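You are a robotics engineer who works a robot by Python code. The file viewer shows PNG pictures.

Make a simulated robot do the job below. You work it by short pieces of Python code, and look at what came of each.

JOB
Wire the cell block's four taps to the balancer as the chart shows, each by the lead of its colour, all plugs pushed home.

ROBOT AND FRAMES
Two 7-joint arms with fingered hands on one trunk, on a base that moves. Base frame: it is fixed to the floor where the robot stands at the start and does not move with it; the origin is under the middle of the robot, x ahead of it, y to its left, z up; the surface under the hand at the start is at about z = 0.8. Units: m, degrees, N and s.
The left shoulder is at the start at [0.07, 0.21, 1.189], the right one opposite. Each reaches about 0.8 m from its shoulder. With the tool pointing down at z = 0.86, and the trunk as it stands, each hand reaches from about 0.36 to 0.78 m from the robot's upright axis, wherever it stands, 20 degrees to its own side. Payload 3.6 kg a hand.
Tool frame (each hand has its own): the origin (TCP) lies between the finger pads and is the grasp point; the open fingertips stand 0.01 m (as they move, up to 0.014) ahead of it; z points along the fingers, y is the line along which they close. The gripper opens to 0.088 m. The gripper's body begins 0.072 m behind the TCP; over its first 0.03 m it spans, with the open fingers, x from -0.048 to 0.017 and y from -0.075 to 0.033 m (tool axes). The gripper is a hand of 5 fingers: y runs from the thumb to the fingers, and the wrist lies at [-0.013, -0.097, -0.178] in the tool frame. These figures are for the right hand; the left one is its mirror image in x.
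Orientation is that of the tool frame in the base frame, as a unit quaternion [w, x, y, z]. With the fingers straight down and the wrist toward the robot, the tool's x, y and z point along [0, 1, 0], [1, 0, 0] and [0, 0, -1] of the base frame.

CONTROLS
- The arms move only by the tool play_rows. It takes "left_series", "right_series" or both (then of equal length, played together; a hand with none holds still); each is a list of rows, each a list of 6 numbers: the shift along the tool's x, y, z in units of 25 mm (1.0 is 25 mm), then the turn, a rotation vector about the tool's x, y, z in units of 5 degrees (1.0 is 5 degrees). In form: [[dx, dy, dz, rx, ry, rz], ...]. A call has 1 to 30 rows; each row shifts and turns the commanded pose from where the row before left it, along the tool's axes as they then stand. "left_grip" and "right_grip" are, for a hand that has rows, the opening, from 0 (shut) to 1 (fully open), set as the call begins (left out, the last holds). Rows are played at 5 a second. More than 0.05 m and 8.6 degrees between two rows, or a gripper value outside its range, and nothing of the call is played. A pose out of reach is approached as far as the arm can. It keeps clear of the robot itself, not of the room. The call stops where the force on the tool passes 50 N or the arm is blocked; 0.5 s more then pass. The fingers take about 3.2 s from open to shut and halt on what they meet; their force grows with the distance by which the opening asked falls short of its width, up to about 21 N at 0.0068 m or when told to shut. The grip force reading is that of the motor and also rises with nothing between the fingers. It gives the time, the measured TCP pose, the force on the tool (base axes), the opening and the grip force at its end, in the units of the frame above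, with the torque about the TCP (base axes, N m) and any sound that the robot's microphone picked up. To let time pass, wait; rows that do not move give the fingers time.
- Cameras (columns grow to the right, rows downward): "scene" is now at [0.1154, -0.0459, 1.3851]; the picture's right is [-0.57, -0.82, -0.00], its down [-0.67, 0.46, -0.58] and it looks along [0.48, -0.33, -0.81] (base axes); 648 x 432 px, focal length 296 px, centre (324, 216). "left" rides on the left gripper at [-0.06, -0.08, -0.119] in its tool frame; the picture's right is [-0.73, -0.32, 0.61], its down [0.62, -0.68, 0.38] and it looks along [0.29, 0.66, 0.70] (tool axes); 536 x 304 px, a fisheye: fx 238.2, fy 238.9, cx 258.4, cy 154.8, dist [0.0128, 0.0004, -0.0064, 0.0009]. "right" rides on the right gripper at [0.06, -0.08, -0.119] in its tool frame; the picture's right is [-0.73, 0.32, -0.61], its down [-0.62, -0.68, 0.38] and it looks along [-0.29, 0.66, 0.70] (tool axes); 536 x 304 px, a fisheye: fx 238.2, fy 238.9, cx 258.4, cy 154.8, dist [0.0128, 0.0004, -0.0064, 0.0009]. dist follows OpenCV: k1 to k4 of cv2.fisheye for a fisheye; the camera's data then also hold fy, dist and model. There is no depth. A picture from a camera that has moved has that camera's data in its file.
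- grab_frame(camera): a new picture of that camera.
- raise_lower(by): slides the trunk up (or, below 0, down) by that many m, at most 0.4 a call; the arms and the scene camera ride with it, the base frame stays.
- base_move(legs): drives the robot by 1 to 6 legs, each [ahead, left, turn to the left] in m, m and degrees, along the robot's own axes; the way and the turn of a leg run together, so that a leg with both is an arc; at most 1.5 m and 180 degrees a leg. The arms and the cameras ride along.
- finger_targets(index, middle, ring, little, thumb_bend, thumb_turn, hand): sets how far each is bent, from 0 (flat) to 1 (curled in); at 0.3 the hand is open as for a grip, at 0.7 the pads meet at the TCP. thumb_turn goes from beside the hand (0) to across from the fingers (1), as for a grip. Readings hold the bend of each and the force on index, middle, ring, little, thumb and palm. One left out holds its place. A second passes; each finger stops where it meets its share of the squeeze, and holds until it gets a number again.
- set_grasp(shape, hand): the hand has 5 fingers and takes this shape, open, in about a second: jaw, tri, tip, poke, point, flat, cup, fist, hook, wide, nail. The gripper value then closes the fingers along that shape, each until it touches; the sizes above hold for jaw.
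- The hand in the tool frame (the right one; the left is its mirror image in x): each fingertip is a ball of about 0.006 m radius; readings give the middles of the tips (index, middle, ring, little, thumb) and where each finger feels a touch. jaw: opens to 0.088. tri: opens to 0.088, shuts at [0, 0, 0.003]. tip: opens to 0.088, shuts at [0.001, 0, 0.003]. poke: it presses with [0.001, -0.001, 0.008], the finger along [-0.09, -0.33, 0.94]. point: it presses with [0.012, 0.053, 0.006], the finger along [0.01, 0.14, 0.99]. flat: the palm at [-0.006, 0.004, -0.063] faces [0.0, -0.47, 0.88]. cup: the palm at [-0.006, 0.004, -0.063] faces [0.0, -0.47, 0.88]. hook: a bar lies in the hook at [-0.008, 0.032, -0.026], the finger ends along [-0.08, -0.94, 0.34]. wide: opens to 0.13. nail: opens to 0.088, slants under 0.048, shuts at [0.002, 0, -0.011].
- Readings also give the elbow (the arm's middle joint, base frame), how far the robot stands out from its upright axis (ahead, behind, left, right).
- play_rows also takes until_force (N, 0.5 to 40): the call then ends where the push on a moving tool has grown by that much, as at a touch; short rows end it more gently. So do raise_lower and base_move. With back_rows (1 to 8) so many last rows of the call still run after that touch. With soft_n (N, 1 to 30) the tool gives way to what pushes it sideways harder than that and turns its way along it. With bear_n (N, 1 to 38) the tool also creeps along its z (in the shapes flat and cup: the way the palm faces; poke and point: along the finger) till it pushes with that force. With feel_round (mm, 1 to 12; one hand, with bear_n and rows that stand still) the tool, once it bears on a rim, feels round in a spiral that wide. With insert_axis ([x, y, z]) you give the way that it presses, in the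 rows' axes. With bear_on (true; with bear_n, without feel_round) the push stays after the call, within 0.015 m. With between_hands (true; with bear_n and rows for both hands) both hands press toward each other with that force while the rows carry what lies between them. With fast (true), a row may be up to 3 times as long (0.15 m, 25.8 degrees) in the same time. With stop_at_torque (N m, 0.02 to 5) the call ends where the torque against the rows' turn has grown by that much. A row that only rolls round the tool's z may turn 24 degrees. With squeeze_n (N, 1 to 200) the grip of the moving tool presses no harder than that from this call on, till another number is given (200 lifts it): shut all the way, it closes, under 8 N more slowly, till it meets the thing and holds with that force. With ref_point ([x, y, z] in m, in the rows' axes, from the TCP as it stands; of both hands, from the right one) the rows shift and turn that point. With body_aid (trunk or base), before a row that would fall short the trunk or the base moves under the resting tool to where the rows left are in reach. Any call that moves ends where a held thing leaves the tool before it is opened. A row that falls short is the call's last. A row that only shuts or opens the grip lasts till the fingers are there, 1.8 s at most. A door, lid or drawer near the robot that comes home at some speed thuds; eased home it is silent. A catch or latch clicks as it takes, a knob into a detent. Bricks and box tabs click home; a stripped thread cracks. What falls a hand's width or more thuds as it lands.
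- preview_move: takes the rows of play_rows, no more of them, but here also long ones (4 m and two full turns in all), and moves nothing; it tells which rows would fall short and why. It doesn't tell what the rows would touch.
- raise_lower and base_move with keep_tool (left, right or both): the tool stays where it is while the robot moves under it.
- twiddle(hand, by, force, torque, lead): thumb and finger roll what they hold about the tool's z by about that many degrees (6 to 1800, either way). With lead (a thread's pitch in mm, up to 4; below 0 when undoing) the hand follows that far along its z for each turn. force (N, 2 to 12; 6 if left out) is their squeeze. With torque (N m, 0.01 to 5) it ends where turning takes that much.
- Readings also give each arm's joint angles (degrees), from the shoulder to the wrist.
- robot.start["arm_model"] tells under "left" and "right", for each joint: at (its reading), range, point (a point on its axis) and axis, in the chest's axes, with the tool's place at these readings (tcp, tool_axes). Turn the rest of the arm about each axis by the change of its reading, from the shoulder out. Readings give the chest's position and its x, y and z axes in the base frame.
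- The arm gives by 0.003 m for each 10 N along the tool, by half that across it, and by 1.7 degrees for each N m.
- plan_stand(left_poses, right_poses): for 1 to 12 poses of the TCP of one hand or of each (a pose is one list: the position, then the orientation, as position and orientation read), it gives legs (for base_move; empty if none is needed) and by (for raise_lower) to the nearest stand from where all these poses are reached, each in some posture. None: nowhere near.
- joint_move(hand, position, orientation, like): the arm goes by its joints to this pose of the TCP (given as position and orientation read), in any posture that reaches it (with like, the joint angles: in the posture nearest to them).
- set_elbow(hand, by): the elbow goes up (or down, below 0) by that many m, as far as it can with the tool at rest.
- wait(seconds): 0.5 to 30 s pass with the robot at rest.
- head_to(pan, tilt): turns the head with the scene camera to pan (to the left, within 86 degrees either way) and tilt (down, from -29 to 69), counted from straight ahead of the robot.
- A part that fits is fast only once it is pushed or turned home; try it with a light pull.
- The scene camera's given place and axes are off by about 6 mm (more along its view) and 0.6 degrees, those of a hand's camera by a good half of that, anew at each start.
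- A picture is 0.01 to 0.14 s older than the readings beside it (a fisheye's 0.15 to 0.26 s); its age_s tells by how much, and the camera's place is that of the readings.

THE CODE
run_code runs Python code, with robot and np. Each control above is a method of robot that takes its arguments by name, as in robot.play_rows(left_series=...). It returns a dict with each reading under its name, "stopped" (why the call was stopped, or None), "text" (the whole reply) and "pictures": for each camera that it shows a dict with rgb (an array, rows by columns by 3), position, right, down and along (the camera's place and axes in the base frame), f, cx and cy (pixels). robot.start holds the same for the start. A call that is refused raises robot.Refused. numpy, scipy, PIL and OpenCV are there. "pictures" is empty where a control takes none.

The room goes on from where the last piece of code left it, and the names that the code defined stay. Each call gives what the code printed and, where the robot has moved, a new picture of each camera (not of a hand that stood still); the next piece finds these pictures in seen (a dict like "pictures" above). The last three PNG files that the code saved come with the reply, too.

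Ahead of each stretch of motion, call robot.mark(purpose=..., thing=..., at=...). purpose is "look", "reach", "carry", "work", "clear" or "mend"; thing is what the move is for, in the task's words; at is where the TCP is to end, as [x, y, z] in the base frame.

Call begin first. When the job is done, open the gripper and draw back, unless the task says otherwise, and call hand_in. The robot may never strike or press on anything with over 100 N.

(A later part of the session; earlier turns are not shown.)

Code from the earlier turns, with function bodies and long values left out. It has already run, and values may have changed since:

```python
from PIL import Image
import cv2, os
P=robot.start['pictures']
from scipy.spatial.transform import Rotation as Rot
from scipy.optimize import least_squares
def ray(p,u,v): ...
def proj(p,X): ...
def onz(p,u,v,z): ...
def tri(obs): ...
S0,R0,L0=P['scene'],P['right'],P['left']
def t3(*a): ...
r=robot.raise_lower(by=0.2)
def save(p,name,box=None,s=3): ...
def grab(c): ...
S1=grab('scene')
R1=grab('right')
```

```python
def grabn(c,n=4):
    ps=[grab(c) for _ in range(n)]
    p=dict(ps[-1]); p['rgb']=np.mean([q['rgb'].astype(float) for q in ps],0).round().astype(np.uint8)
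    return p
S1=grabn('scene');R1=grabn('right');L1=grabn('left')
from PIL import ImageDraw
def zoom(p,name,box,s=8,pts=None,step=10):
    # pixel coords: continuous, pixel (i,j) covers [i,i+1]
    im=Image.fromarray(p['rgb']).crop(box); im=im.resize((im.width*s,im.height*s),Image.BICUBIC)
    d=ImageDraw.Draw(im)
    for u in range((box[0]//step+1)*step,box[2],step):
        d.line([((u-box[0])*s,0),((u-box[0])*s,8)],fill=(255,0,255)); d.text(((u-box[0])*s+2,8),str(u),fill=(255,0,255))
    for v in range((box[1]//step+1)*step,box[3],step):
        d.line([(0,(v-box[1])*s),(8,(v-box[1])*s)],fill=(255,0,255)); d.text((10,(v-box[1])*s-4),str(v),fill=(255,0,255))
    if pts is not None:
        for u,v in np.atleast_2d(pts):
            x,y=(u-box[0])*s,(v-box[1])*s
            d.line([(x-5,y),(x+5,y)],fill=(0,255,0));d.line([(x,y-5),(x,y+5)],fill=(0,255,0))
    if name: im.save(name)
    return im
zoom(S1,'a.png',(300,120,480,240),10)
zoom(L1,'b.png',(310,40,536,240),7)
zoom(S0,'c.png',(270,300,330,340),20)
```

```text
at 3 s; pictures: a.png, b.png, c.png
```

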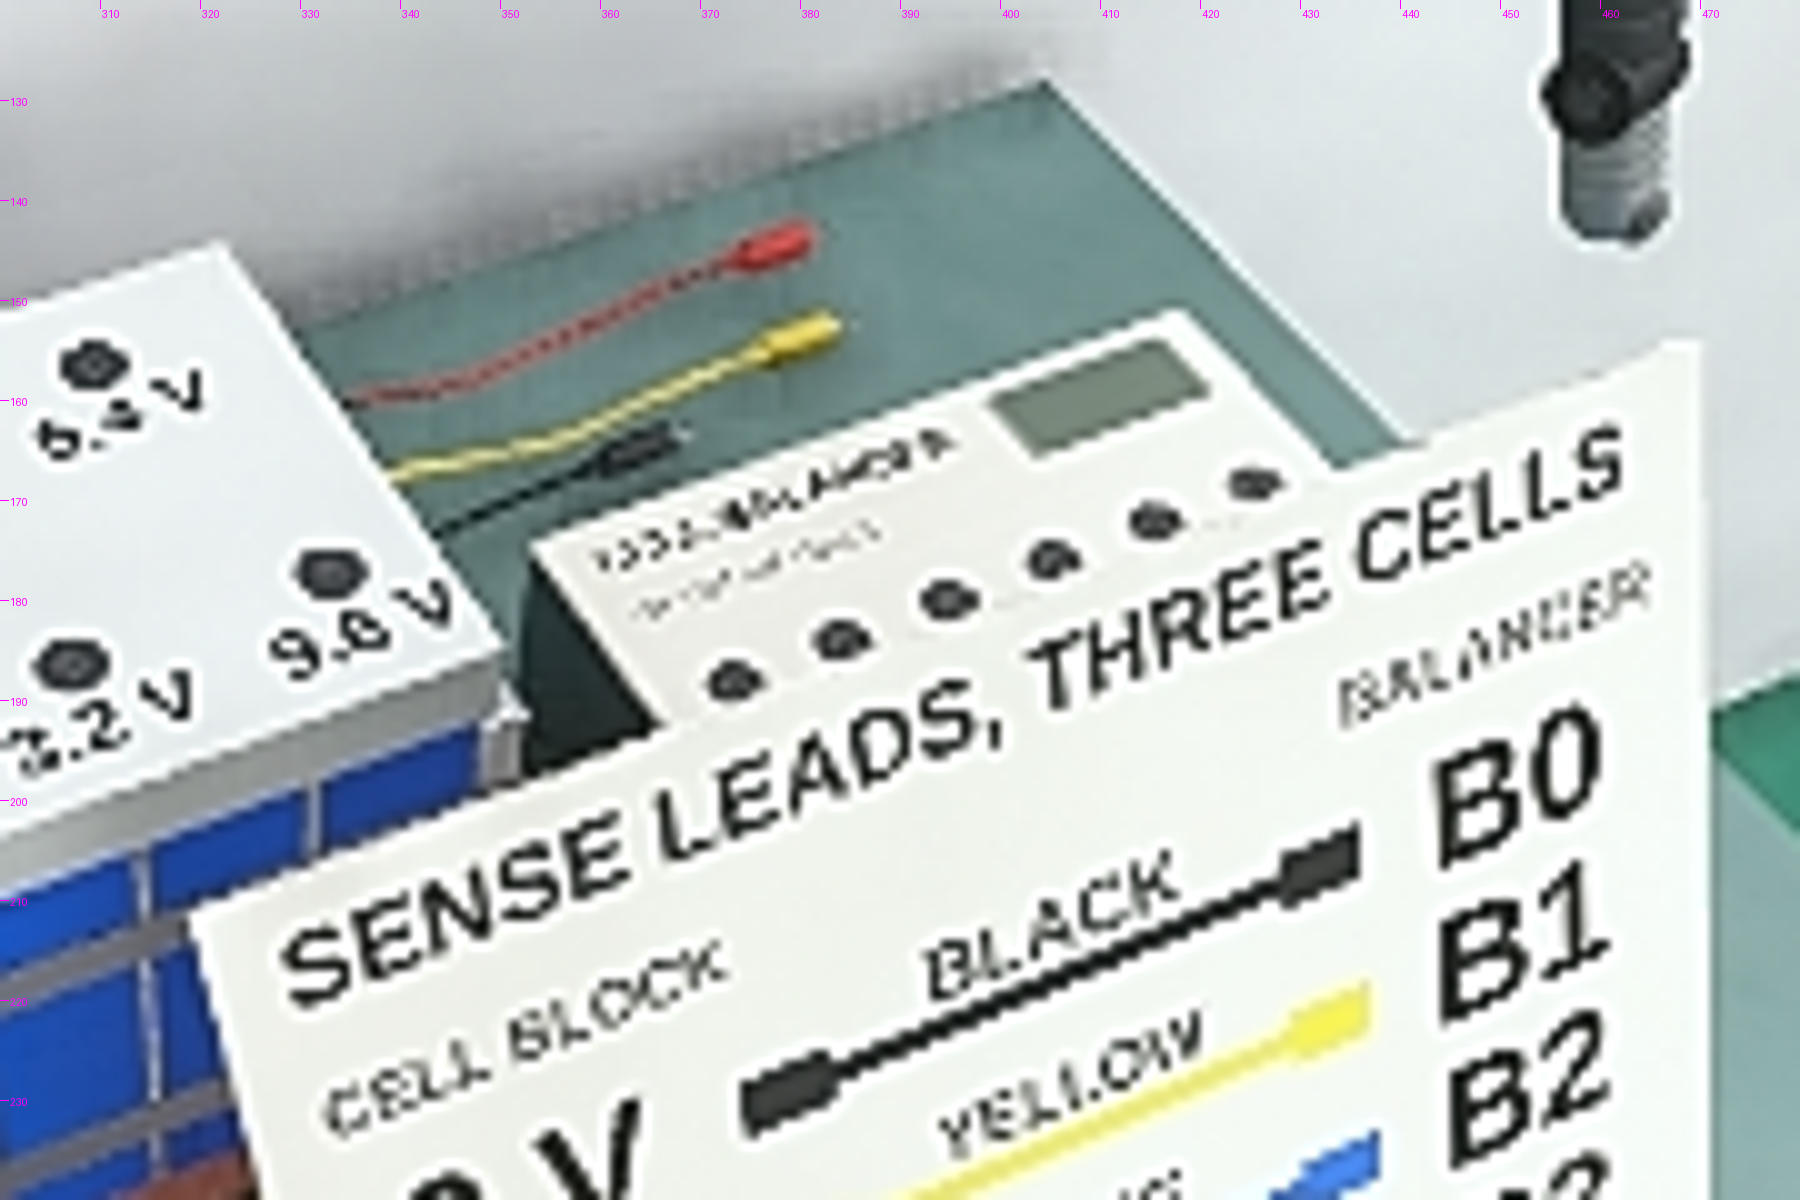

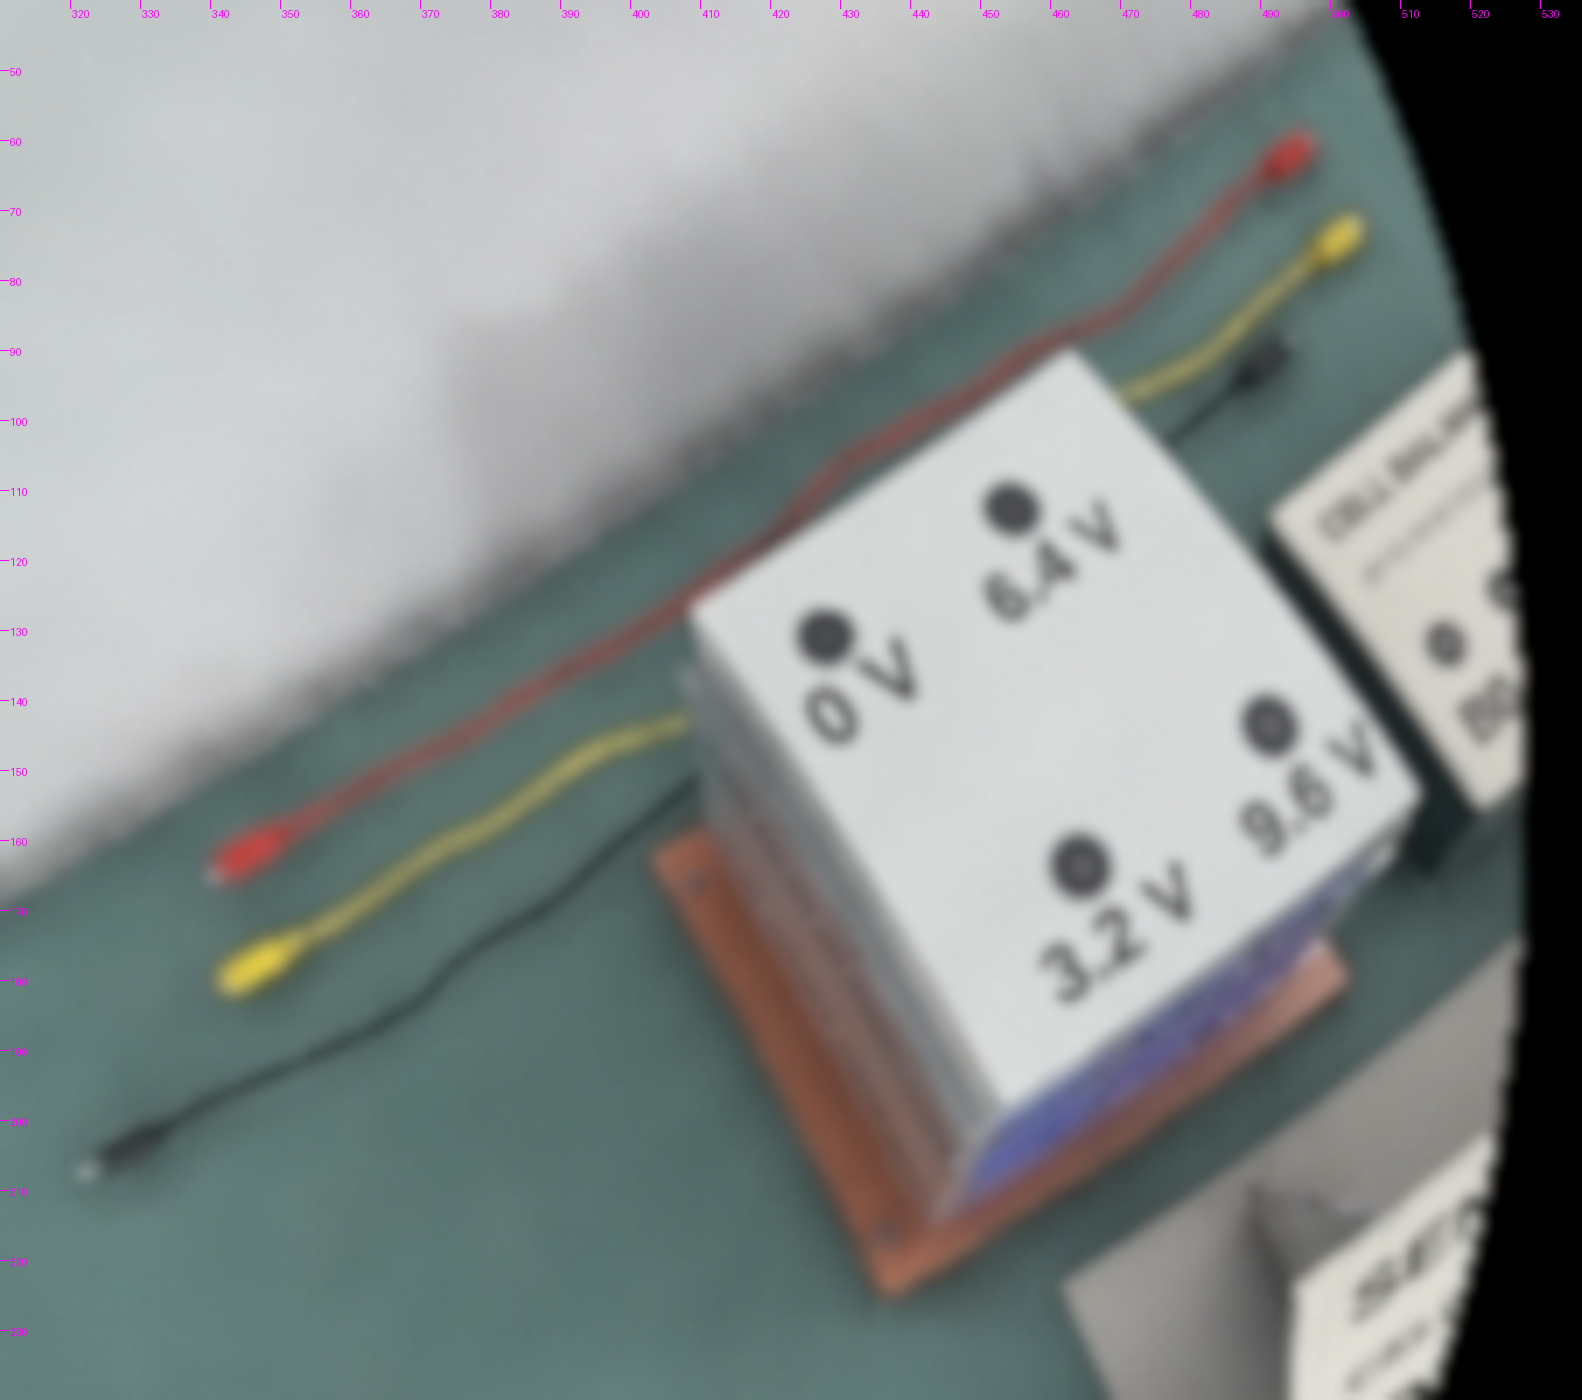

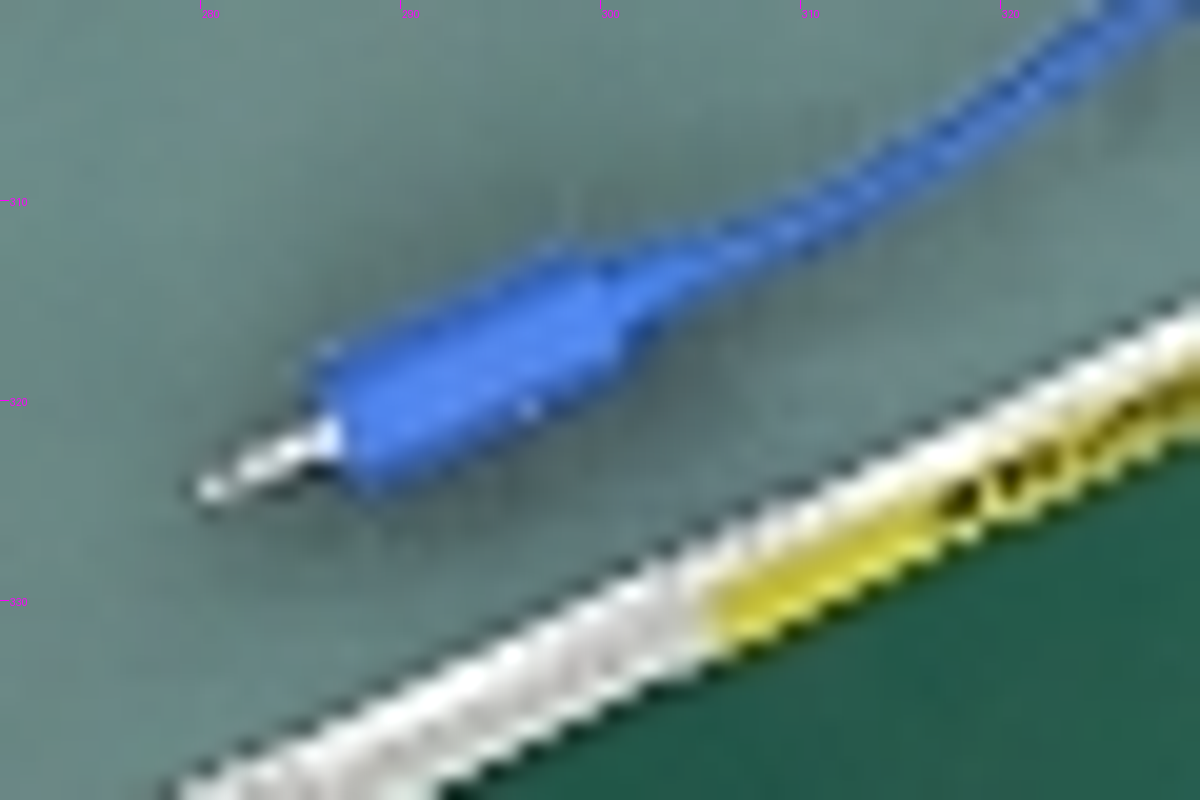

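```python
def darkc(p,u,v,r=6):
    g=p['rgb'].astype(float).mean(2)
    for _ in range(3):
        u0,v0=int(round(u)),int(round(v))
        ys,xs=np.mgrid[v0-r-1:v0+r+2,u0-r-1:u0+r+2]
        ok=((xs+.5-u)**2+(ys+.5-v)**2<=r*r)
        w=g[np.clip(ys,0,g.shape[0]-1),np.clip(xs,0,g.shape[1]-1)]
        hi=np.percentile(w[ok],85);lo=w[ok].min()
        a=np.clip((lo+0.75*(hi-lo)-w)/(0.4*(hi-lo)),0,1)*ok
        u=(a*(xs+.5)).sum()/a.sum();v=(a*(ys+.5)).sum()/a.sum()
    return u,v
V={'S0':('scene',S0),'S1':('scene',S1),'R0':('right',R0),'R1':('right',R1),'L0':('left',L0),'L1':('left',L1)}
OBS=[]
def add(n,vw,u,v,sg=0.7,dark=0):
    if dark: u,v=darkc(V[vw][1],u,v,dark); sg=0.3
    OBS.append((n,vw,u,v,sg))
for n,d in {'0V':dict(S0=(821,297),R0=(724,96),L0=(1261,197),S1=(853,494),R1=(585,267)),
 '6.4':dict(S0=(915,271),R0=(802,181),L0=(1367,126),S1=(928,469),R1=(646,335)),
 '3.2':dict(S0=(905,363),R0=(658,161),L0=(1441,317),S1=(921,559),R1=(520,347)),
 '9.6':dict(S0=(1002,334),R0=(754,267),S1=(999,531),R1=(590,425)),
 'B0':dict(S1=(1120,564),R1=(654,606)),'B1':dict(S1=(1152,551),R1=(685,637)),'B2':dict(S1=(1184,540),R1=(716,666))}.items():
    for vw,(u,v) in d.items(): add(n,vw,u/3,v/3,dark=(9 if vw=='L0' else 6 if n[0]!='B' else 5) if not(vw[0]=='R' and n in('0V','6.4')) else 0,sg=0.4)
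for n,(u,v) in {'0V':(825,637),'6.4':(1010,509),'3.2':(1080,866),'9.6':(1268,725),'B0':(1445,645),'kL':(135,1146),'yL':(252,969),'rL':(248,856),'kR':(1258,366),'yR':(1338,240),'rR':(1289,158),'cbBL':(689,608),'cbBR':(1070,345),'cbFR':(1424,795),'cbFL':(1005,1108),'baBL':(1268,517),'baFL':(1481,812),'chTL':(1293,1283),'chbkL':(1060,1288),'plFL':(886,1303)}.items():
    add(n,'L1',310+u/7,40+v/7,sg=0.3 if n[0] in '0369B' else 0.7)
for n,d in {'kL':dict(S0=(487,573),R0=(411,22),L0=(890,561),S1=(575,697),R1=(362,157)),
 'yL':dict(S0=(572,506),R0=(495,59),L0=(958,462),S1=(644,637),R1=(434,191)),
 'rL':dict(S0=(585,466),R0=(543,65),L0=(959,401),S1=(651,599),R1=(476,189)),
 'bL':dict(S0=(880,956),R0=(28,413),S1=(905,1028),R1=(92,521)),
 'bR':dict(S0=(1604,617),S1=(1488,741)),
 'kR':dict(S1=(1092,495),R1=(743,560)),'yR':dict(S0=(1169,322),S1=(1141,461)),'rR':dict(S0=(1158,294),S1=(1133,434)),
 'cbBL':dict(S0=(769,285),S1=(811,482),R0=(720,59),R1=(586,230),L0=(1180,190)),
 'cbBR':dict(S0=(962,235),S1=(965,433),R0=(877,231),R1=(713,368),L0=(1388,52)),
 'cbFR':dict(S1=(1051,553),R0=(751,348),R1=(577,495)),
 'cbFL':dict(S0=(853,426),S1=(884,617),R0=(540,107),R1=(428,321),L0=(1411,476)),
 'baBL':dict(S1=(1059,523),R1=(678,527)),
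 'chTL':dict(S0=(949,415),S1=(957,633),R0=(495,101),R1=(379,372)),
 'chTR':dict(S1=(1410,461),R0=(1146,845),R1=(868,858)),
 'chBL':dict(S0=(1053,842),S1=(1036,934),R0=(175,577),R1=(206,638)),
 'chBR':dict(S0=(1511,631),S1=(1413,753)),
 'chbkL':dict(S0=(940,643),S1=(947,763),L0=(1430,630)),
 'plFL':dict(S0=(850,638),S1=(876,759),L0=(1328,638)),
 'tBL':dict(S0=(190,555),S1=(327,680),R1=(360,20)),
 'tFR':dict(S0=(1690,612),S1=(1562,735)),
 }.items():
    for vw,(u,v) in d.items(): add(n,vw,u/3,v/3)
CAL={'scene':np.zeros(6),'left':np.zeros(6),'right':np.zeros(6)}
def fix(p,cam,cal=None):
    c=(cal or CAL)[cam]; q=dict(p)
    M=np.stack([p['right'],p['down'],p['along']],1)
    U,_,Vt=np.linalg.svd(M);M=U@Vt
    q['position']=np.array(p['position'])+M@c[:3]
    M2=M@Rot.from_rotvec(c[3:]).as_matrix()
    q['right'],q['down'],q['along']=M2.T
    return q
def ba():
    names=sorted({o[0] for o in OBS if sum(q[0]==o[0] for q in OBS)>1})
    X0=[tri([(V[o[1]][1],o[2],o[3]) for o in OBS if o[0]==n])[0] for n in names]
    cams=['scene','left','right']
    def f(x):
        cal={c:x[6*i:6*i+6] for i,c in enumerate(cams)}
        W={k:fix(p,c,cal) for k,(c,p) in V.items()}
        X=dict(zip(names,x[18:].reshape(-1,3)))
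        r=[(proj(W[vw],X[n])-[u,v])/sg for n,vw,u,v,sg in OBS if n in X]
        pr=[cal['scene']/[.004,.004,.007,.007,.007,.007],cal['left']/[.002,.002,.003,.005,.005,.005],cal['right']/[.002,.002,.003,.005,.005,.005]]
        return np.concatenate(r+pr)
    s=least_squares(f,np.r_[np.zeros(18),np.ravel(X0)],loss='soft_l1',x_scale=0.01)
    for i,c in enumerate(cams): CAL[c]=s.x[6*i:6*i+6]
    print('rms',np.sqrt(np.mean(s.fun**2)),CAL)
    return dict(zip(names,s.x[18:].reshape(-1,3)))
PT=ba()
for k,v in PT.items(): print(k,v)
s1=fix(S1,'scene')
zb=PT['B0'][2]
for n,(u,v) in dict(B0=(735,680),B1=(841,639),B2=(948,599),B3=(1053,560),B4=(1154,521),B5=(1254,483),baBR=(1183,310)).items(): print(n,onz(s1,300+u/10,120+v/10,zb))
print('tBR',onz(s1,404.5,128,0.8),'baFL',onz(fix(L1,'left'),310+1481/7,40+812/7,zb))
print('wall', onz(s1,1415/3,577/3,0),onz(s1,1885/3,373/3,0))
```

```text
rms 0.5810305803665069 {'scene': array([-0.0017, -0.002 ,  0.0011,  0.0005, -0.0071,  0.006 ]), 'left': array([-0.0007,  0.0005, -0.0004, -0.0011,  0.0033,  0.0014]), 'right': array([ 0.0002,  0.001 ,  0.0009, -0.0012,  0.003 , -0.01  ])}
0V [ 0.6679 -0.2895  1.0053]
3.2 [ 0.5648 -0.2978  1.0058]
6.4 [ 0.6553 -0.3635  1.0058]
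9.6 [ 0.5524 -0.3719  1.0059]
B0 [ 0.5374 -0.5204  0.8788]
B1 [ 0.533  -0.5617  0.875 ]
B2 [ 0.5257 -0.6008  0.876 ]
bL [ 0.2964 -0.0918  0.8076]
bR [ 0.1891 -0.7073  0.8164]
baBL [ 0.6233 -0.506   0.8754]
cbBL [ 0.7041 -0.266   1.0062]
cbBR [ 0.6788 -0.4231  1.006 ]
cbFL [ 0.5305 -0.2366  1.0067]
cbFR [ 0.5033 -0.3934  1.0064]
chBL [ 0.2951 -0.2301  0.8058]
chBR [ 0.2241 -0.6411  0.8101]
chTL [ 0.4445 -0.254   1.0646]
chTR [ 0.3748 -0.6721  1.0635]
chbkL [ 0.4824 -0.2607  0.8052]
kL [0.7665 0.0155 0.808 ]
kR [ 0.6868 -0.6105  0.8077]
plFL [ 0.5225 -0.2029  0.8139]
rL [ 0.8451 -0.1019  0.8084]
rR [ 0.739  -0.7241  0.8109]
tBL [0.9478 0.2258 0.8024]
tFR [ 0.1527 -0.7866  0.8016]
yL [ 0.7978 -0.0733  0.811 ]
yR [ 0.6948 -0.7002  0.8096]
B0 [ 0.5382 -0.5206  0.8788]
B1 [ 0.5319 -0.5593  0.8788]
B2 [ 0.525  -0.5988  0.8788]
B3 [ 0.5179 -0.6383  0.8788]
B4 [ 0.5115 -0.6775  0.8788]
B5 [ 0.5048 -0.7169  0.8788]
baBR [ 0.5782 -0.7584  0.8788]
tBR [ 0.762  -0.8923  0.8   ] baFL [ 0.4871 -0.4814  0.8788]
wall [ 0.6351 -1.6412  0.    ] [ 0.3668 -3.305   0.    ]
at 3 s; pictures: none, as the robot has not moved
```

```python
import time
print(os.cpu_count())
pv=robot.preview_move(left_series=[[4,0,4,0,0,0]]); print(pv['text']); print(pv.keys())
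pv=robot.preview_move(left_series=[[4,10,20,0,0,0]]); print(pv['text'])
r0,r1=fix(R0,'right'),fix(R1,'right')
zoom(R0,'a.png',(0,160,120,304),8);zoom(R1,'b.png',(0,160,120,304),8)
print(tri([(r0,172/3,715/3),(r1,192/3,735/3)]))
for u,v in [(10,575),(50,585),(120,660),(192,735),(190,785),(110,905)]: print(onz(r1,u/3,v/3,0.3))
s0=fix(S0,'scene')
print('leg foot L',onz(s0,655/3,1270/3,0.02), onz(s1,690/3,1272/3,0.02))
print('legR',[onz(s0,1440/3,800/3,z) for z in (0.1,0.3,0.5)],[onz(s0,1540/3,700/3,z) for z in (0.5,0.6,0.7)])
zoom(S1,'c.png',(390,0,648,160),7)
try:
    import numba; print('numba')
except Exception as e: print(e)
```

```text
2
every row is in reach
left fingertips at the last pose, as now bent (base frame): [[0.612, 0.03, 1.259], [0.613, 0.044, 1.258], [0.613, 0.058, 1.261], [0.611, 0.071, 1.277], [0.513, 0.035, 1.26]]
dict_keys(['stopped', 'text', 'every row is in reach', 'left fingertips at the last pose, as now bent (base frame)', 'pictures'])
left hand would fall short: row 1 (row 1: the arm is stretched; short by 0.228 m and 0.0 degrees; no clear posture reaches the last pose from here; it does with the base 0.2 m ahead and 0.0 to the left and the trunk moved by -0.15; with body_aid the robot looks for a place from which the rows are in reach)
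left fingertips at the last pose, as now bent (base frame): [[0.862, 0.03, 0.859], [0.863, 0.044, 0.858], [0.863, 0.058, 0.861], [0.861, 0.071, 0.877], [0.763, 0.035, 0.86]]
(array([ 0.222 , -0.2385,  0.5878]), [0.0063, 0.0063])
[0.1789 0.166  0.3   ]
[0.217  0.1031 0.3   ]
[ 0.2147 -0.0538  0.3   ]
[ 0.2031 -0.2021  0.3   ]
[ 0.1422 -0.2376  0.3   ]
[-0.0875 -0.2236  0.3   ]
leg foot L [0.3678 0.2845 0.02  ] [0.3737 0.2918 0.02  ]
legR [array([ 0.2134, -0.9985,  0.1   ]), array([ 0.1986, -0.8503,  0.3   ]), array([ 0.1838, -0.702 ,  0.5   ])] [array([ 0.1994, -0.9028,  0.5   ]), array([ 0.1903, -0.806 ,  0.6   ]), array([ 0.1811, -0.7092,  0.7   ])]
No module named 'numba'
at 3 s; pictures: scene, a.png, b.png, c.png
```

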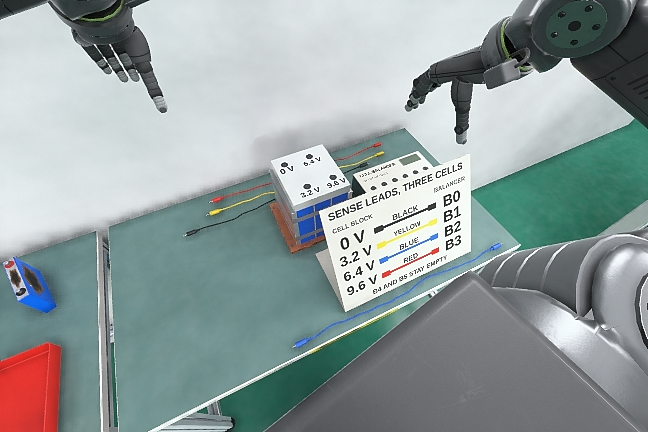

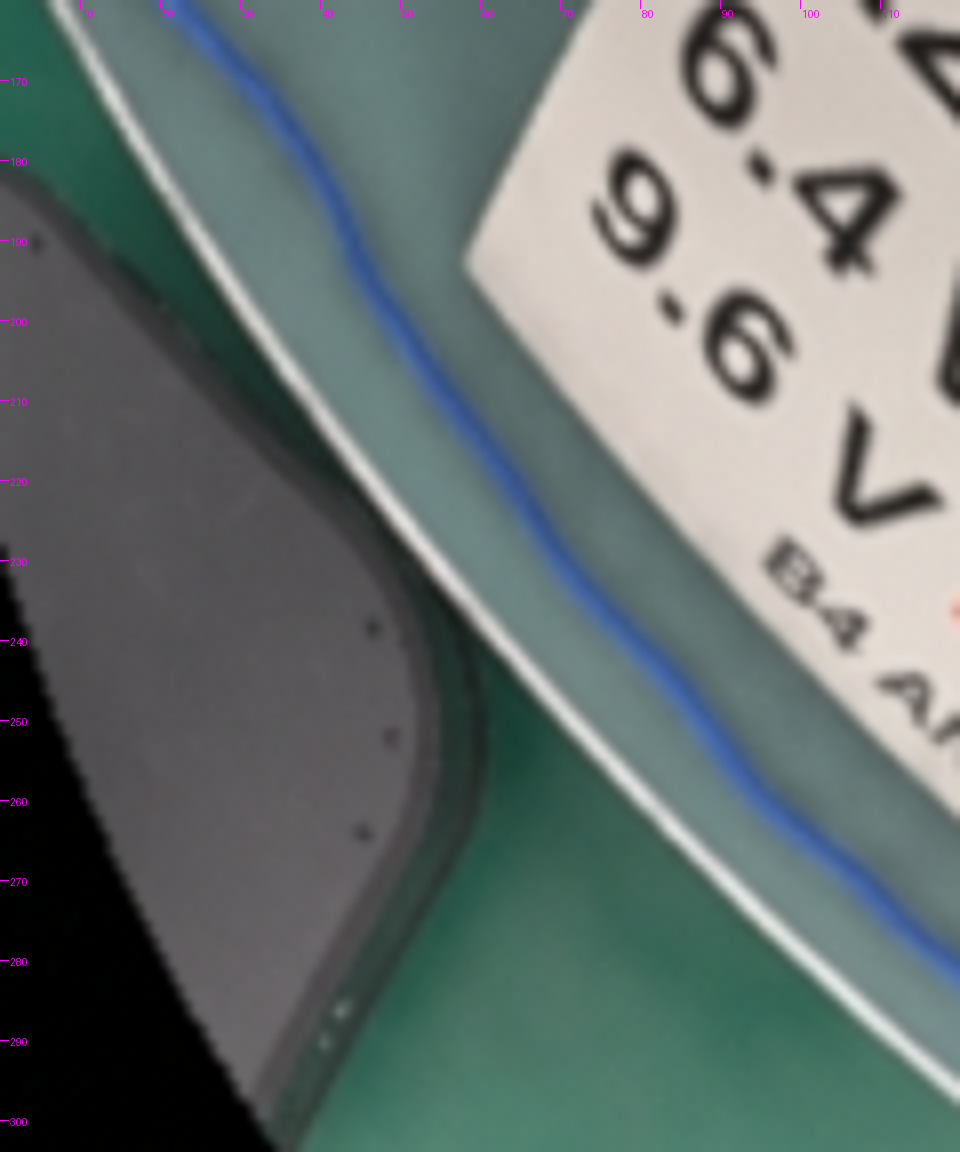

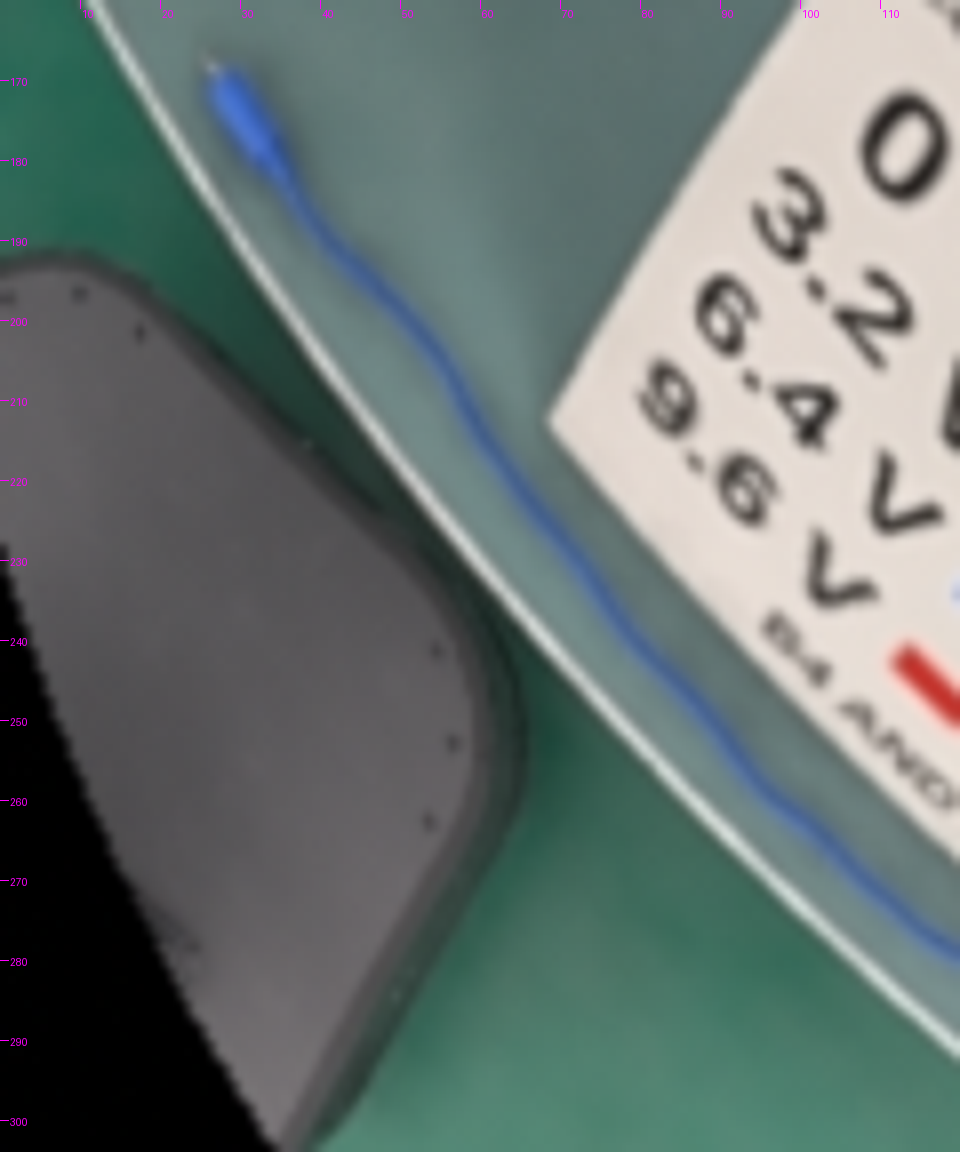

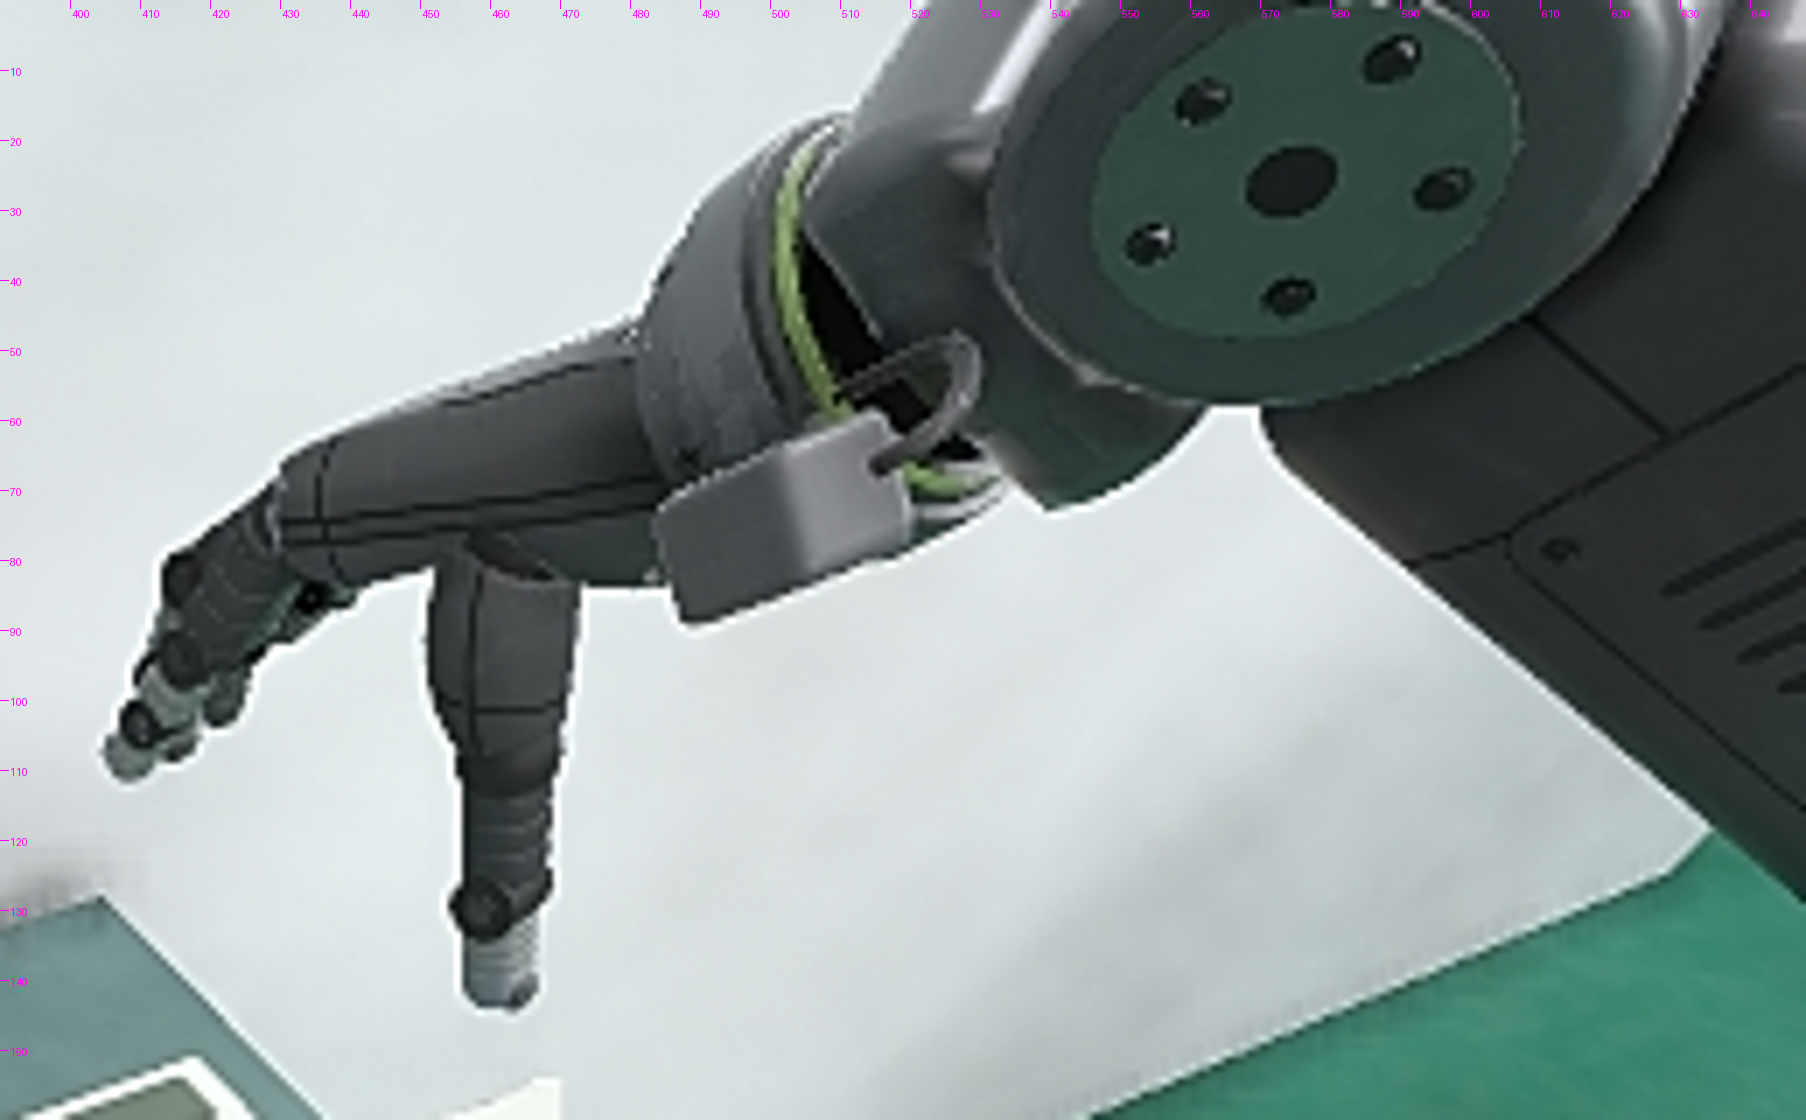

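```python
AM=robot.start['arm_model']
def rv(a,t):
    a=np.asarray(a,float);a=a/np.linalg.norm(a)
    K=np.array([[0,-a[2],a[1]],[a[2],0,-a[0]],[-a[1],a[0],0]])
    t=np.asarray(t,float)
    return np.eye(3)+np.sin(t)[...,None,None]*K+(1-np.cos(t))[...,None,None]*(K@K)
def fkfull(h,q):
    m=AM[h];R=np.eye(3);t=np.zeros(3);pts=[];axs=[]
    for i in range(7):
        p=np.array(m['point'][i]);a=np.array(m['axis'][i])
        pts.append(R@p+t);axs.append(R@a)
        Ri=rv(a,np.radians(q[i]-m['at'][i]))
        t=t+R@(p-Ri@p);R=R@Ri
    return np.array(pts),np.array(axs),R@np.array(m['tcp'])+t,R@np.array(m['tool_axes']).T
for h in ('left','right'):
    print(h)
    for x in fkfull(h,np.zeros(7)): print(x)
    pts,axs,tcp,Rt=fkfull(h,np.zeros(7)); print('wrist in tool',Rt.T@(pts[5]-tcp))
```

```text
left
[[ 0.0676  0.1444  0.    ]
 [ 0.0676  0.2123 -0.0001]
 [ 0.0678  0.2122 -0.0922]
 [ 0.0973  0.2119 -0.3069]
 [ 0.0684  0.2116 -0.4001]
 [ 0.0688  0.2112 -0.5981]
 [ 0.069   0.2112 -0.6531]]
[[ 0.     -1.      0.0017]
 [ 1.     -0.      0.0021]
 [-0.002   0.0018  0.9999]
 [ 0.     -1.      0.0018]
 [-0.0021  0.0018  1.    ]
 [-0.     -1.      0.0018]
 [-0.002   0.0017  1.    ]]
[ 0.0396  0.1983 -0.7985]
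[[ 0.      0.7999 -0.6002]
 [ 1.     -0.0011 -0.0014]
 [-0.0017 -0.6002 -0.7999]]
wrist in tool [ 0.0126 -0.0969 -0.1779]
right
[[ 0.0676 -0.1403  0.0005]
 [ 0.0676 -0.2083  0.0006]
 [ 0.0678 -0.2085 -0.0914]
 [ 0.0973 -0.2089 -0.306 ]
 [ 0.0684 -0.2091 -0.3992]
 [ 0.0687 -0.2094 -0.5972]
 [ 0.0689 -0.2095 -0.6522]]
[[ 0.     -1.      0.0017]
 [-1.      0.     -0.002 ]
 [ 0.002  -0.0018 -1.    ]
 [ 0.     -1.      0.0018]
 [ 0.002  -0.0017 -1.    ]
 [ 0.0001 -1.      0.0016]
 [ 0.002  -0.0017 -1.    ]]
[ 0.0395 -0.1972 -0.7976]
[[-0.      0.7998 -0.6002]
 [ 1.     -0.001  -0.0014]
 [-0.0017 -0.6002 -0.7998]]
wrist in tool [-0.0126 -0.0969 -0.1778]
at 3 s; pictures: none, as the robot has not moved
```

```python
TH=np.radians(-9.5); OT=np.array([0.1527,-0.7866,0]); RT=rv([0,0,1],TH)
toT=lambda p:(np.asarray(p)-OT)@RT
toB=lambda p:np.asarray(p)@RT.T+OT
for k,v in PT.items(): print(k,toT(v),end=' | ')
SG={'left':1,'right':-1}
SH={'left':np.array([0.0676,0.2123,0]),'right':np.array([0.0676,-0.2083,0.0006])}
RT0=np.array([[0,.8,-.6],[1,0,0],[0,-.6,-.8]])
WT={'left':np.array([0.0126,-0.0969,-0.1779]),'right':np.array([-0.0126,-0.0969,-0.1779])}
E0=np.array([0.029,0,-0.307]);F0=np.array([-0.029,0,-0.291])
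LIM=np.array(AM['left']['range'])
_q4=np.radians(np.linspace(2,144,600));_d=np.linalg.norm(E0+rv([0,-1,0],_q4)@F0,axis=1)
wrap=lambda a:(a+180)%360-180
def ik(h,p,R,psi=np.radians(np.arange(0,360,6.))):
    # p,R in chest frame. returns q(n,7), elbow(n,3), wrist
    s=SG[h];W=p+R@WT[h];w=W-SH[h];d=np.linalg.norm(w)
    if d>_d[0] or d<_d[-1]: return None
    q4=np.interp(-d,-_d,_q4);R4=rv([0,-1,0],q4);w0=E0+R4@F0
    a0=w0/np.linalg.norm(w0);b0=np.array([0,1.,0]);B0=np.stack([a0,b0,np.cross(a0,b0)],1)
    a=w/d;b=np.cross([0,0,1.],a);b/=np.linalg.norm(b);B=np.stack([a,b,np.cross(a,b)],1)
    Rs=rv(a,psi)@(B@B0.T)
    # Rs=Ry(A)Rx(Bx)Rz(C)
    Bx=np.arcsin(np.clip(-Rs[:,1,2],-1,1));A=np.arctan2(Rs[:,0,2],Rs[:,2,2]);C=np.arctan2(Rs[:,1,0],Rs[:,1,1])
    Rw=np.swapaxes(Rs@R4,1,2)@(R@RT0.T)
    b6=np.arccos(np.clip(Rw[:,2,2],-1,1));a5=np.arctan2(Rw[:,1,2],Rw[:,0,2]);c7=np.arctan2(Rw[:,2,1],-Rw[:,2,0])
    Q=[]
    for (A_,B_,C_) in ((A,Bx,C),(A+np.pi,np.pi-Bx,C+np.pi)):
        for (a_,b_,c_) in ((a5,b6,c7),(a5+np.pi,-b6,c7+np.pi)):
            Q.append(np.stack([-A_,s*B_,s*C_,q4+0*A,s*a_,-b_,s*c_],1))
    Q=wrap(np.degrees(np.concatenate(Q)));E=np.tile(SH[h]+Rs@np.array([0.01,0,-0.315]),(4,1))
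    ok=((Q>=LIM[:,0])&(Q<=LIM[:,1])).all(1)
    if not ok.any(): return None
    return Q[ok],E[ok],W
def sdbox(P,lo,hi):
    c=(np.array(lo)+hi)/2;e=(np.array(hi)-lo)/2;q=np.abs(P-c)-e
    return np.linalg.norm(np.maximum(q,0),axis=-1)+np.minimum(q.max(-1),0)
_Rc=rv([0,1,0],np.radians(30))
def sdf(P,table=True):
    d=[0.625-P[...,0],sdbox(P,[.275,.44,.8],[.465,.61,1.006]),sdbox(P,[.278,.098,.8],[.42,.356,.877]),
       sdbox((P-[0.048,0,0.8])@_Rc,[-.002,.15,0],[.006,.573,.306]),sdbox(P,[.12,.15,.8],[.238,.573,.92])]
    if table: d.append(sdbox(P,[0,0,.72],[.62,2.4,.801]))
    return np.min(d,0)
HANDS=np.array([[-.013,-.097,-.178,.042],[-.013,-.07,-.14,.04],[-.013,-.045,-.11,.036],[.062,-.086,-.125,.022],[0,-.015,-.075,.022],[-.028,-.015,-.075,.022],[0,.015,-.05,.02],[-.03,.015,-.05,.019],[0,-.035,-.05,.016],[-.038,.015,-.033,.01],[-.026,.018,-.021,.009]])
def handpts(h,p,R):
    H=HANDS.copy()
    if h=='left':H[:,0]*=-1
    return p+H[:,:3]@R.T,H[:,3]
def handclear(h,p,R):
    P,r=handpts(h,p,R);return (sdf(P)-r).min()
_t=np.linspace(0,1,7)
def evalpose(h,st,p,R,full=False):
    # st=(X,Y,heading deg,z) table frame
    Rb=rv([0,0,1],np.radians(st[2]));o=np.array([st[0],st[1],st[3]])
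    s=ik(h,Rb.T@(p-o),Rb.T@R)
    if s is None: return (-1,None,None) if not full else None
    Q,E,W=s
    U=SH[h]+(E-SH[h])[:,None]*_t[None,2:,None];F=E[:,None]+(W-E)[:,None]*_t[None,1:-1,None]
    Pc=np.concatenate([U,F],1);r=np.r_[[.05]*4,.06,.055,.05,.048,.045,.042]
    cl=(sdf(Pc@Rb.T+o)-r).min(1)
    sc=(np.minimum(sdbox(Pc,[-.15,-.143,-1],[.125,.143,.06]),np.linalg.norm(Pc-[.06,0,.2],axis=-1)-.1)-r)[:,1:].min(1)
    jm=np.minimum(Q-LIM[:,0],LIM[:,1]-Q);jm[:,3]=np.minimum(jm[:,3],(Q[:,3]-2)*0.6);jm=jm.min(1)
    score=np.minimum(np.minimum(cl,sc+0.02),jm*0.003)
    if full: return Q,E@Rb.T+o,cl,sc,jm,score
    i=score.argmax();return score[i],Q[i],cl[i]
def standok(st):
    Rb=rv([0,0,1],np.radians(st[2]));o=np.array([st[0],st[1],0])
    c=np.array([[x,y,0.78] for x in(-.15,0,.15) for y in(-.145,-.07,0,.07,.145)])@Rb.T+o
    d1=sdbox(c,[0,0,.72],[.62,2.4,.801]).min()
    legs=(np.array([[x,0.04,0] for x in np.linspace(.05,.58,8)]+[[.05,1.1,0],[.05,1.2,0]])-o)@Rb
    d2=(sdbox(legs,[-.19,-.19,-1],[.19,.19,1])-.07-.03).min()
    d3=0.625-(np.array([[x,y,0] for x in(-.19,.19) for y in(-.19,.19)])@Rb.T+o)[:,0].max()-.08
    return min(d1,d2,d3)
def Rgrip(h,opt,beta,pin,y):
    # pin: world dir of pin; y: world closing dir (thumb->fingers)
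    sx=(1 if opt=='B' else -1)*(1 if h=='right' else -1);b=np.radians(beta)
    a=np.array([sx*np.cos(b),0,np.sin(b)]);yt=np.array([0,1.,0])
    pin=np.array(pin,float);pin/=np.linalg.norm(pin);y=np.array(y,float);y-=pin*(y@pin);y/=np.linalg.norm(y)
    return np.stack([pin,y,np.cross(pin,y)],1)@np.stack([a,yt,np.cross(a,yt)],1).T
hd=lambda a:np.array([np.cos(np.radians(a)),np.sin(np.radians(a)),0])
PL={k:np.r_[toT(PT[k])[:2],0.811] for k in('kL','yL','rL','bL','kR','yR','rR','bR')}
SO={k:toT(PT[k]) for k in('0V','3.2','6.4','9.6')}
for i in range(6): SO[f'B{i}']=np.array([.336,.326-.04*i,.877])
print()
for k in PL:
    pin=[0,1,0] if k[1]=='L' else [0,-1,0]
    for h in('left','right'):
        opt='C' if (h[0].upper()==k[1]) else 'B'
        print(k,h,opt,[round(handclear(h,PL[k],Rgrip(h,opt,b,pin,[1,0,0])),3) for b in(0,20,30,35,40,45)],Rgrip(h,opt,30,pin,[1,0,0])[:,2])
```

```text
0V [0.4261 0.5753 1.0053] | 3.2 [0.3257 0.5501 1.0058] | 6.4 [0.4259 0.5002 1.0058] | 9.6 [0.3258 0.475  1.0059] | B0 [0.3355 0.326  0.8788] | B1 [0.338  0.2845 0.875 ] | B2 [0.3372 0.2449 0.876 ] | bL [0.027  0.709  0.8076] | bR [0.0228 0.0843 0.8164] | baBL [0.4178 0.3544 0.8754] | cbBL [0.4579 0.6045 1.0062] | cbBR [0.4589 0.4454 1.006 ] | cbFL [0.2818 0.6048 1.0067] | cbFR [0.2809 0.4457 1.0064] | chBL [0.0486 0.5724 0.8058] | chBR [0.0464 0.1553 0.8101] | chTL [0.1999 0.5734 1.0646] | chTR [0.2002 0.1496 1.0635] | chbkL [0.2384 0.5731 0.8052] | kL [0.473  0.8924 0.808 ] | kR [0.4977 0.2619 0.8077] | plFL [0.2684 0.6367 0.8139] | rL [0.5699 0.7896 0.8084] | rR [0.5679 0.1584 0.8109] | tBL [0.6171 1.1297 0.8024] | tFR [0.     0.     0.8016] | yL [0.5185 0.81   0.811 ] | yR [0.5204 0.1747 0.8096] | 
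kL left C [np.float64(0.022), np.float64(0.03), np.float64(0.032), np.float64(0.031), np.float64(0.028), np.float64(0.025)] [ 0.     0.5   -0.866]
kL right B [np.float64(0.022), np.float64(0.012), np.float64(0.006), np.float64(0.003), np.float64(0.0), np.float64(-0.004)] [ 0.     0.5   -0.866]
yL left C [np.float64(0.022), np.float64(0.03), np.float64(0.032), np.float64(0.031), np.float64(0.028), np.float64(0.025)] [ 0.     0.5   -0.866]
yL right B [np.float64(0.022), np.float64(0.012), np.float64(0.006), np.float64(0.003), np.float64(0.0), np.float64(-0.004)] [ 0.     0.5   -0.866]
rL left C [np.float64(0.02), np.float64(0.02), np.float64(0.02), np.float64(0.02), np.float64(0.02), np.float64(0.02)] [ 0.     0.5   -0.866]
rL right B [np.float64(0.02), np.float64(0.012), np.float64(0.006), np.float64(0.003), np.float64(0.0), np.float64(-0.004)] [ 0.     0.5   -0.866]
bL left C [np.float64(0.022), np.float64(0.03), np.float64(0.032), np.float64(0.031), np.float64(0.028), np.float64(0.025)] [ 0.     0.5   -0.866]
bL right B [np.float64(0.022), np.float64(0.012), np.float64(0.006), np.float64(0.003), np.float64(0.0), np.float64(-0.004)] [ 0.     0.5   -0.866]
kR left B [np.float64(0.019), np.float64(0.01), np.float64(0.004), np.float64(0.001), np.float64(-0.006), np.float64(-0.011)] [ 0.    -0.5   -0.866]
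kR right C [np.float64(0.019), np.float64(0.009), np.float64(0.003), np.float64(0.006), np.float64(0.006), np.float64(0.003)] [ 0.    -0.5   -0.866]
yR left B [np.float64(0.022), np.float64(0.012), np.float64(0.006), np.float64(0.003), np.float64(0.0), np.float64(-0.004)] [ 0.    -0.5   -0.866]
yR right C [np.float64(0.022), np.float64(0.011), np.float64(-0.004), np.float64(-0.008), np.float64(-0.008), np.float64(-0.008)] [ 0.    -0.5   -0.866]
rR left B [np.float64(0.022), np.float64(0.012), np.float64(0.006), np.float64(0.003), np.float64(0.0), np.float64(-0.004)] [ 0.    -0.5   -0.866]
rR right C [np.float64(0.022), np.float64(0.022), np.float64(0.022), np.float64(0.022), np.float64(0.022), np.float64(0.022)] [ 0.    -0.5   -0.866]
bR left B [np.float64(0.022), np.float64(0.012), np.float64(0.006), np.float64(0.003), np.float64(0.0), np.float64(-0.004)] [ 0.    -0.5   -0.866]
bR right C [np.float64(0.022), np.float64(0.03), np.float64(0.032), np.float64(0.03), np.float64(0.026), np.float64(0.023)] [ 0.    -0.5   -0.866]
at 3 s; pictures: none, as the robot has not moved
```

```python
DOWN=[0,0,-1.]
def pickR(h,opt,b,k,roll=0):
    pin=[0,1,0] if k[1]=='L' else [0,-1,0]
    return Rgrip(h,opt,b,pin,[np.cos(np.radians(roll)),0,-np.sin(np.radians(roll))])
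for k in('kR','yR','rR'):
    print(k,[float(round(handclear('right',PL[k],pickR('right','C',40,k,ro)),3)) for ro in(0,5,10,15,20)])
t0=time.time()
def search(h,poses,stands,zs):
    out=[]
    for st in stands:
        for z in zs:
            m=1;l=[]
            for p,R in poses:
                s=evalpose(h,(*st,z),p,R)[0];m=min(m,s);l.append(round(float(s),3))
                if m<0:break
            if m>=0: out.append((round(float(m),3),tuple(round(float(x),2) for x in(*st,z)),l))
    return sorted(out,reverse=True)
standsR=[(x,y,t) for x in np.arange(-.35,.4,.05) for y in np.arange(-.45,.7,.05) for t in range(-45,136,15) if 0.025<standok((x,y,t))<0.08]
print(len(standsR))
for h,opt,b in(('right','C',40),('left','B',30)):
    poses=[(PL[k],pickR(h,opt,b,k,ro)) for k,ro in(('rR',0),('kR',10),('yR',10))]
    o=search(h,poses,standsR,[1.1,1.15,1.2,1.25,1.3,1.35])
    print(h,opt,len(o));[print(x) for x in o[:12]]
print(time.time()-t0)
```

```text
kR [0.006, 0.012, 0.012, 0.014, 0.019]
yR [-0.008, -0.002, 0.004, 0.011, 0.02]
rR [0.022, 0.018, 0.013, 0.009, 0.004]
438
right C 95
(0.056, (-0.25, 0.3, 75.0, 1.15), [0.064, 0.056, 0.085])
(0.056, (-0.25, 0.25, 75.0, 1.15), [0.064, 0.056, 0.083])
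(0.056, (-0.25, 0.2, 75.0, 1.25), [0.064, 0.056, 0.084])
(0.055, (-0.25, 0.35, 75.0, 1.15), [0.061, 0.055, 0.083])
(0.055, (-0.25, 0.35, 60.0, 1.25), [0.055, 0.055, 0.074])
(0.055, (-0.25, 0.3, 75.0, 1.25), [0.064, 0.055, 0.092])
(0.055, (-0.25, 0.3, 60.0, 1.25), [0.056, 0.055, 0.072])
(0.055, (-0.25, 0.25, 75.0, 1.25), [0.067, 0.055, 0.089])
(0.054, (-0.25, 0.4, 60.0, 1.2), [0.054, 0.054, 0.057])
(0.054, (-0.25, 0.3, 75.0, 1.2), [0.069, 0.054, 0.092])
(0.053, (-0.25, 0.35, 75.0, 1.25), [0.054, 0.053, 0.09])
(0.052, (-0.2, 0.35, 90.0, 1.15), [0.052, 0.053, 0.075])
left B 89
(0.067, (0.1, -0.3, -15.0, 1.1), [0.087, 0.067, 0.095])
(0.066, (0.2, -0.3, 0.0, 1.1), [0.087, 0.066, 0.095])
(0.066, (0.1, -0.3, -15.0, 1.15), [0.089, 0.066, 0.1])
(0.065, (0.3, -0.3, 0.0, 1.3), [0.093, 0.065, 0.105])
(0.065, (0.3, -0.3, 0.0, 1.1), [0.087, 0.065, 0.08])
(0.065, (0.25, -0.3, 0.0, 1.1), [0.089, 0.065, 0.094])
(0.065, (0.15, -0.3, 0.0, 1.1), [0.084, 0.065, 0.085])
(0.064, (0.3, -0.35, 0.0, 1.15), [0.094, 0.064, 0.102])
(0.064, (0.25, -0.3, 0.0, 1.3), [0.091, 0.064, 0.102])
(0.064, (0.25, -0.3, 0.0, 1.15), [0.095, 0.064, 0.102])
(0.063, (0.3, -0.3, 0.0, 1.15), [0.096, 0.063, 0.102])
(0.063, (0.2, -0.3, 0.0, 1.3), [0.088, 0.063, 0.099])
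0.9422602653503418
at 3 s; pictures: none, as the robot has not moved
```

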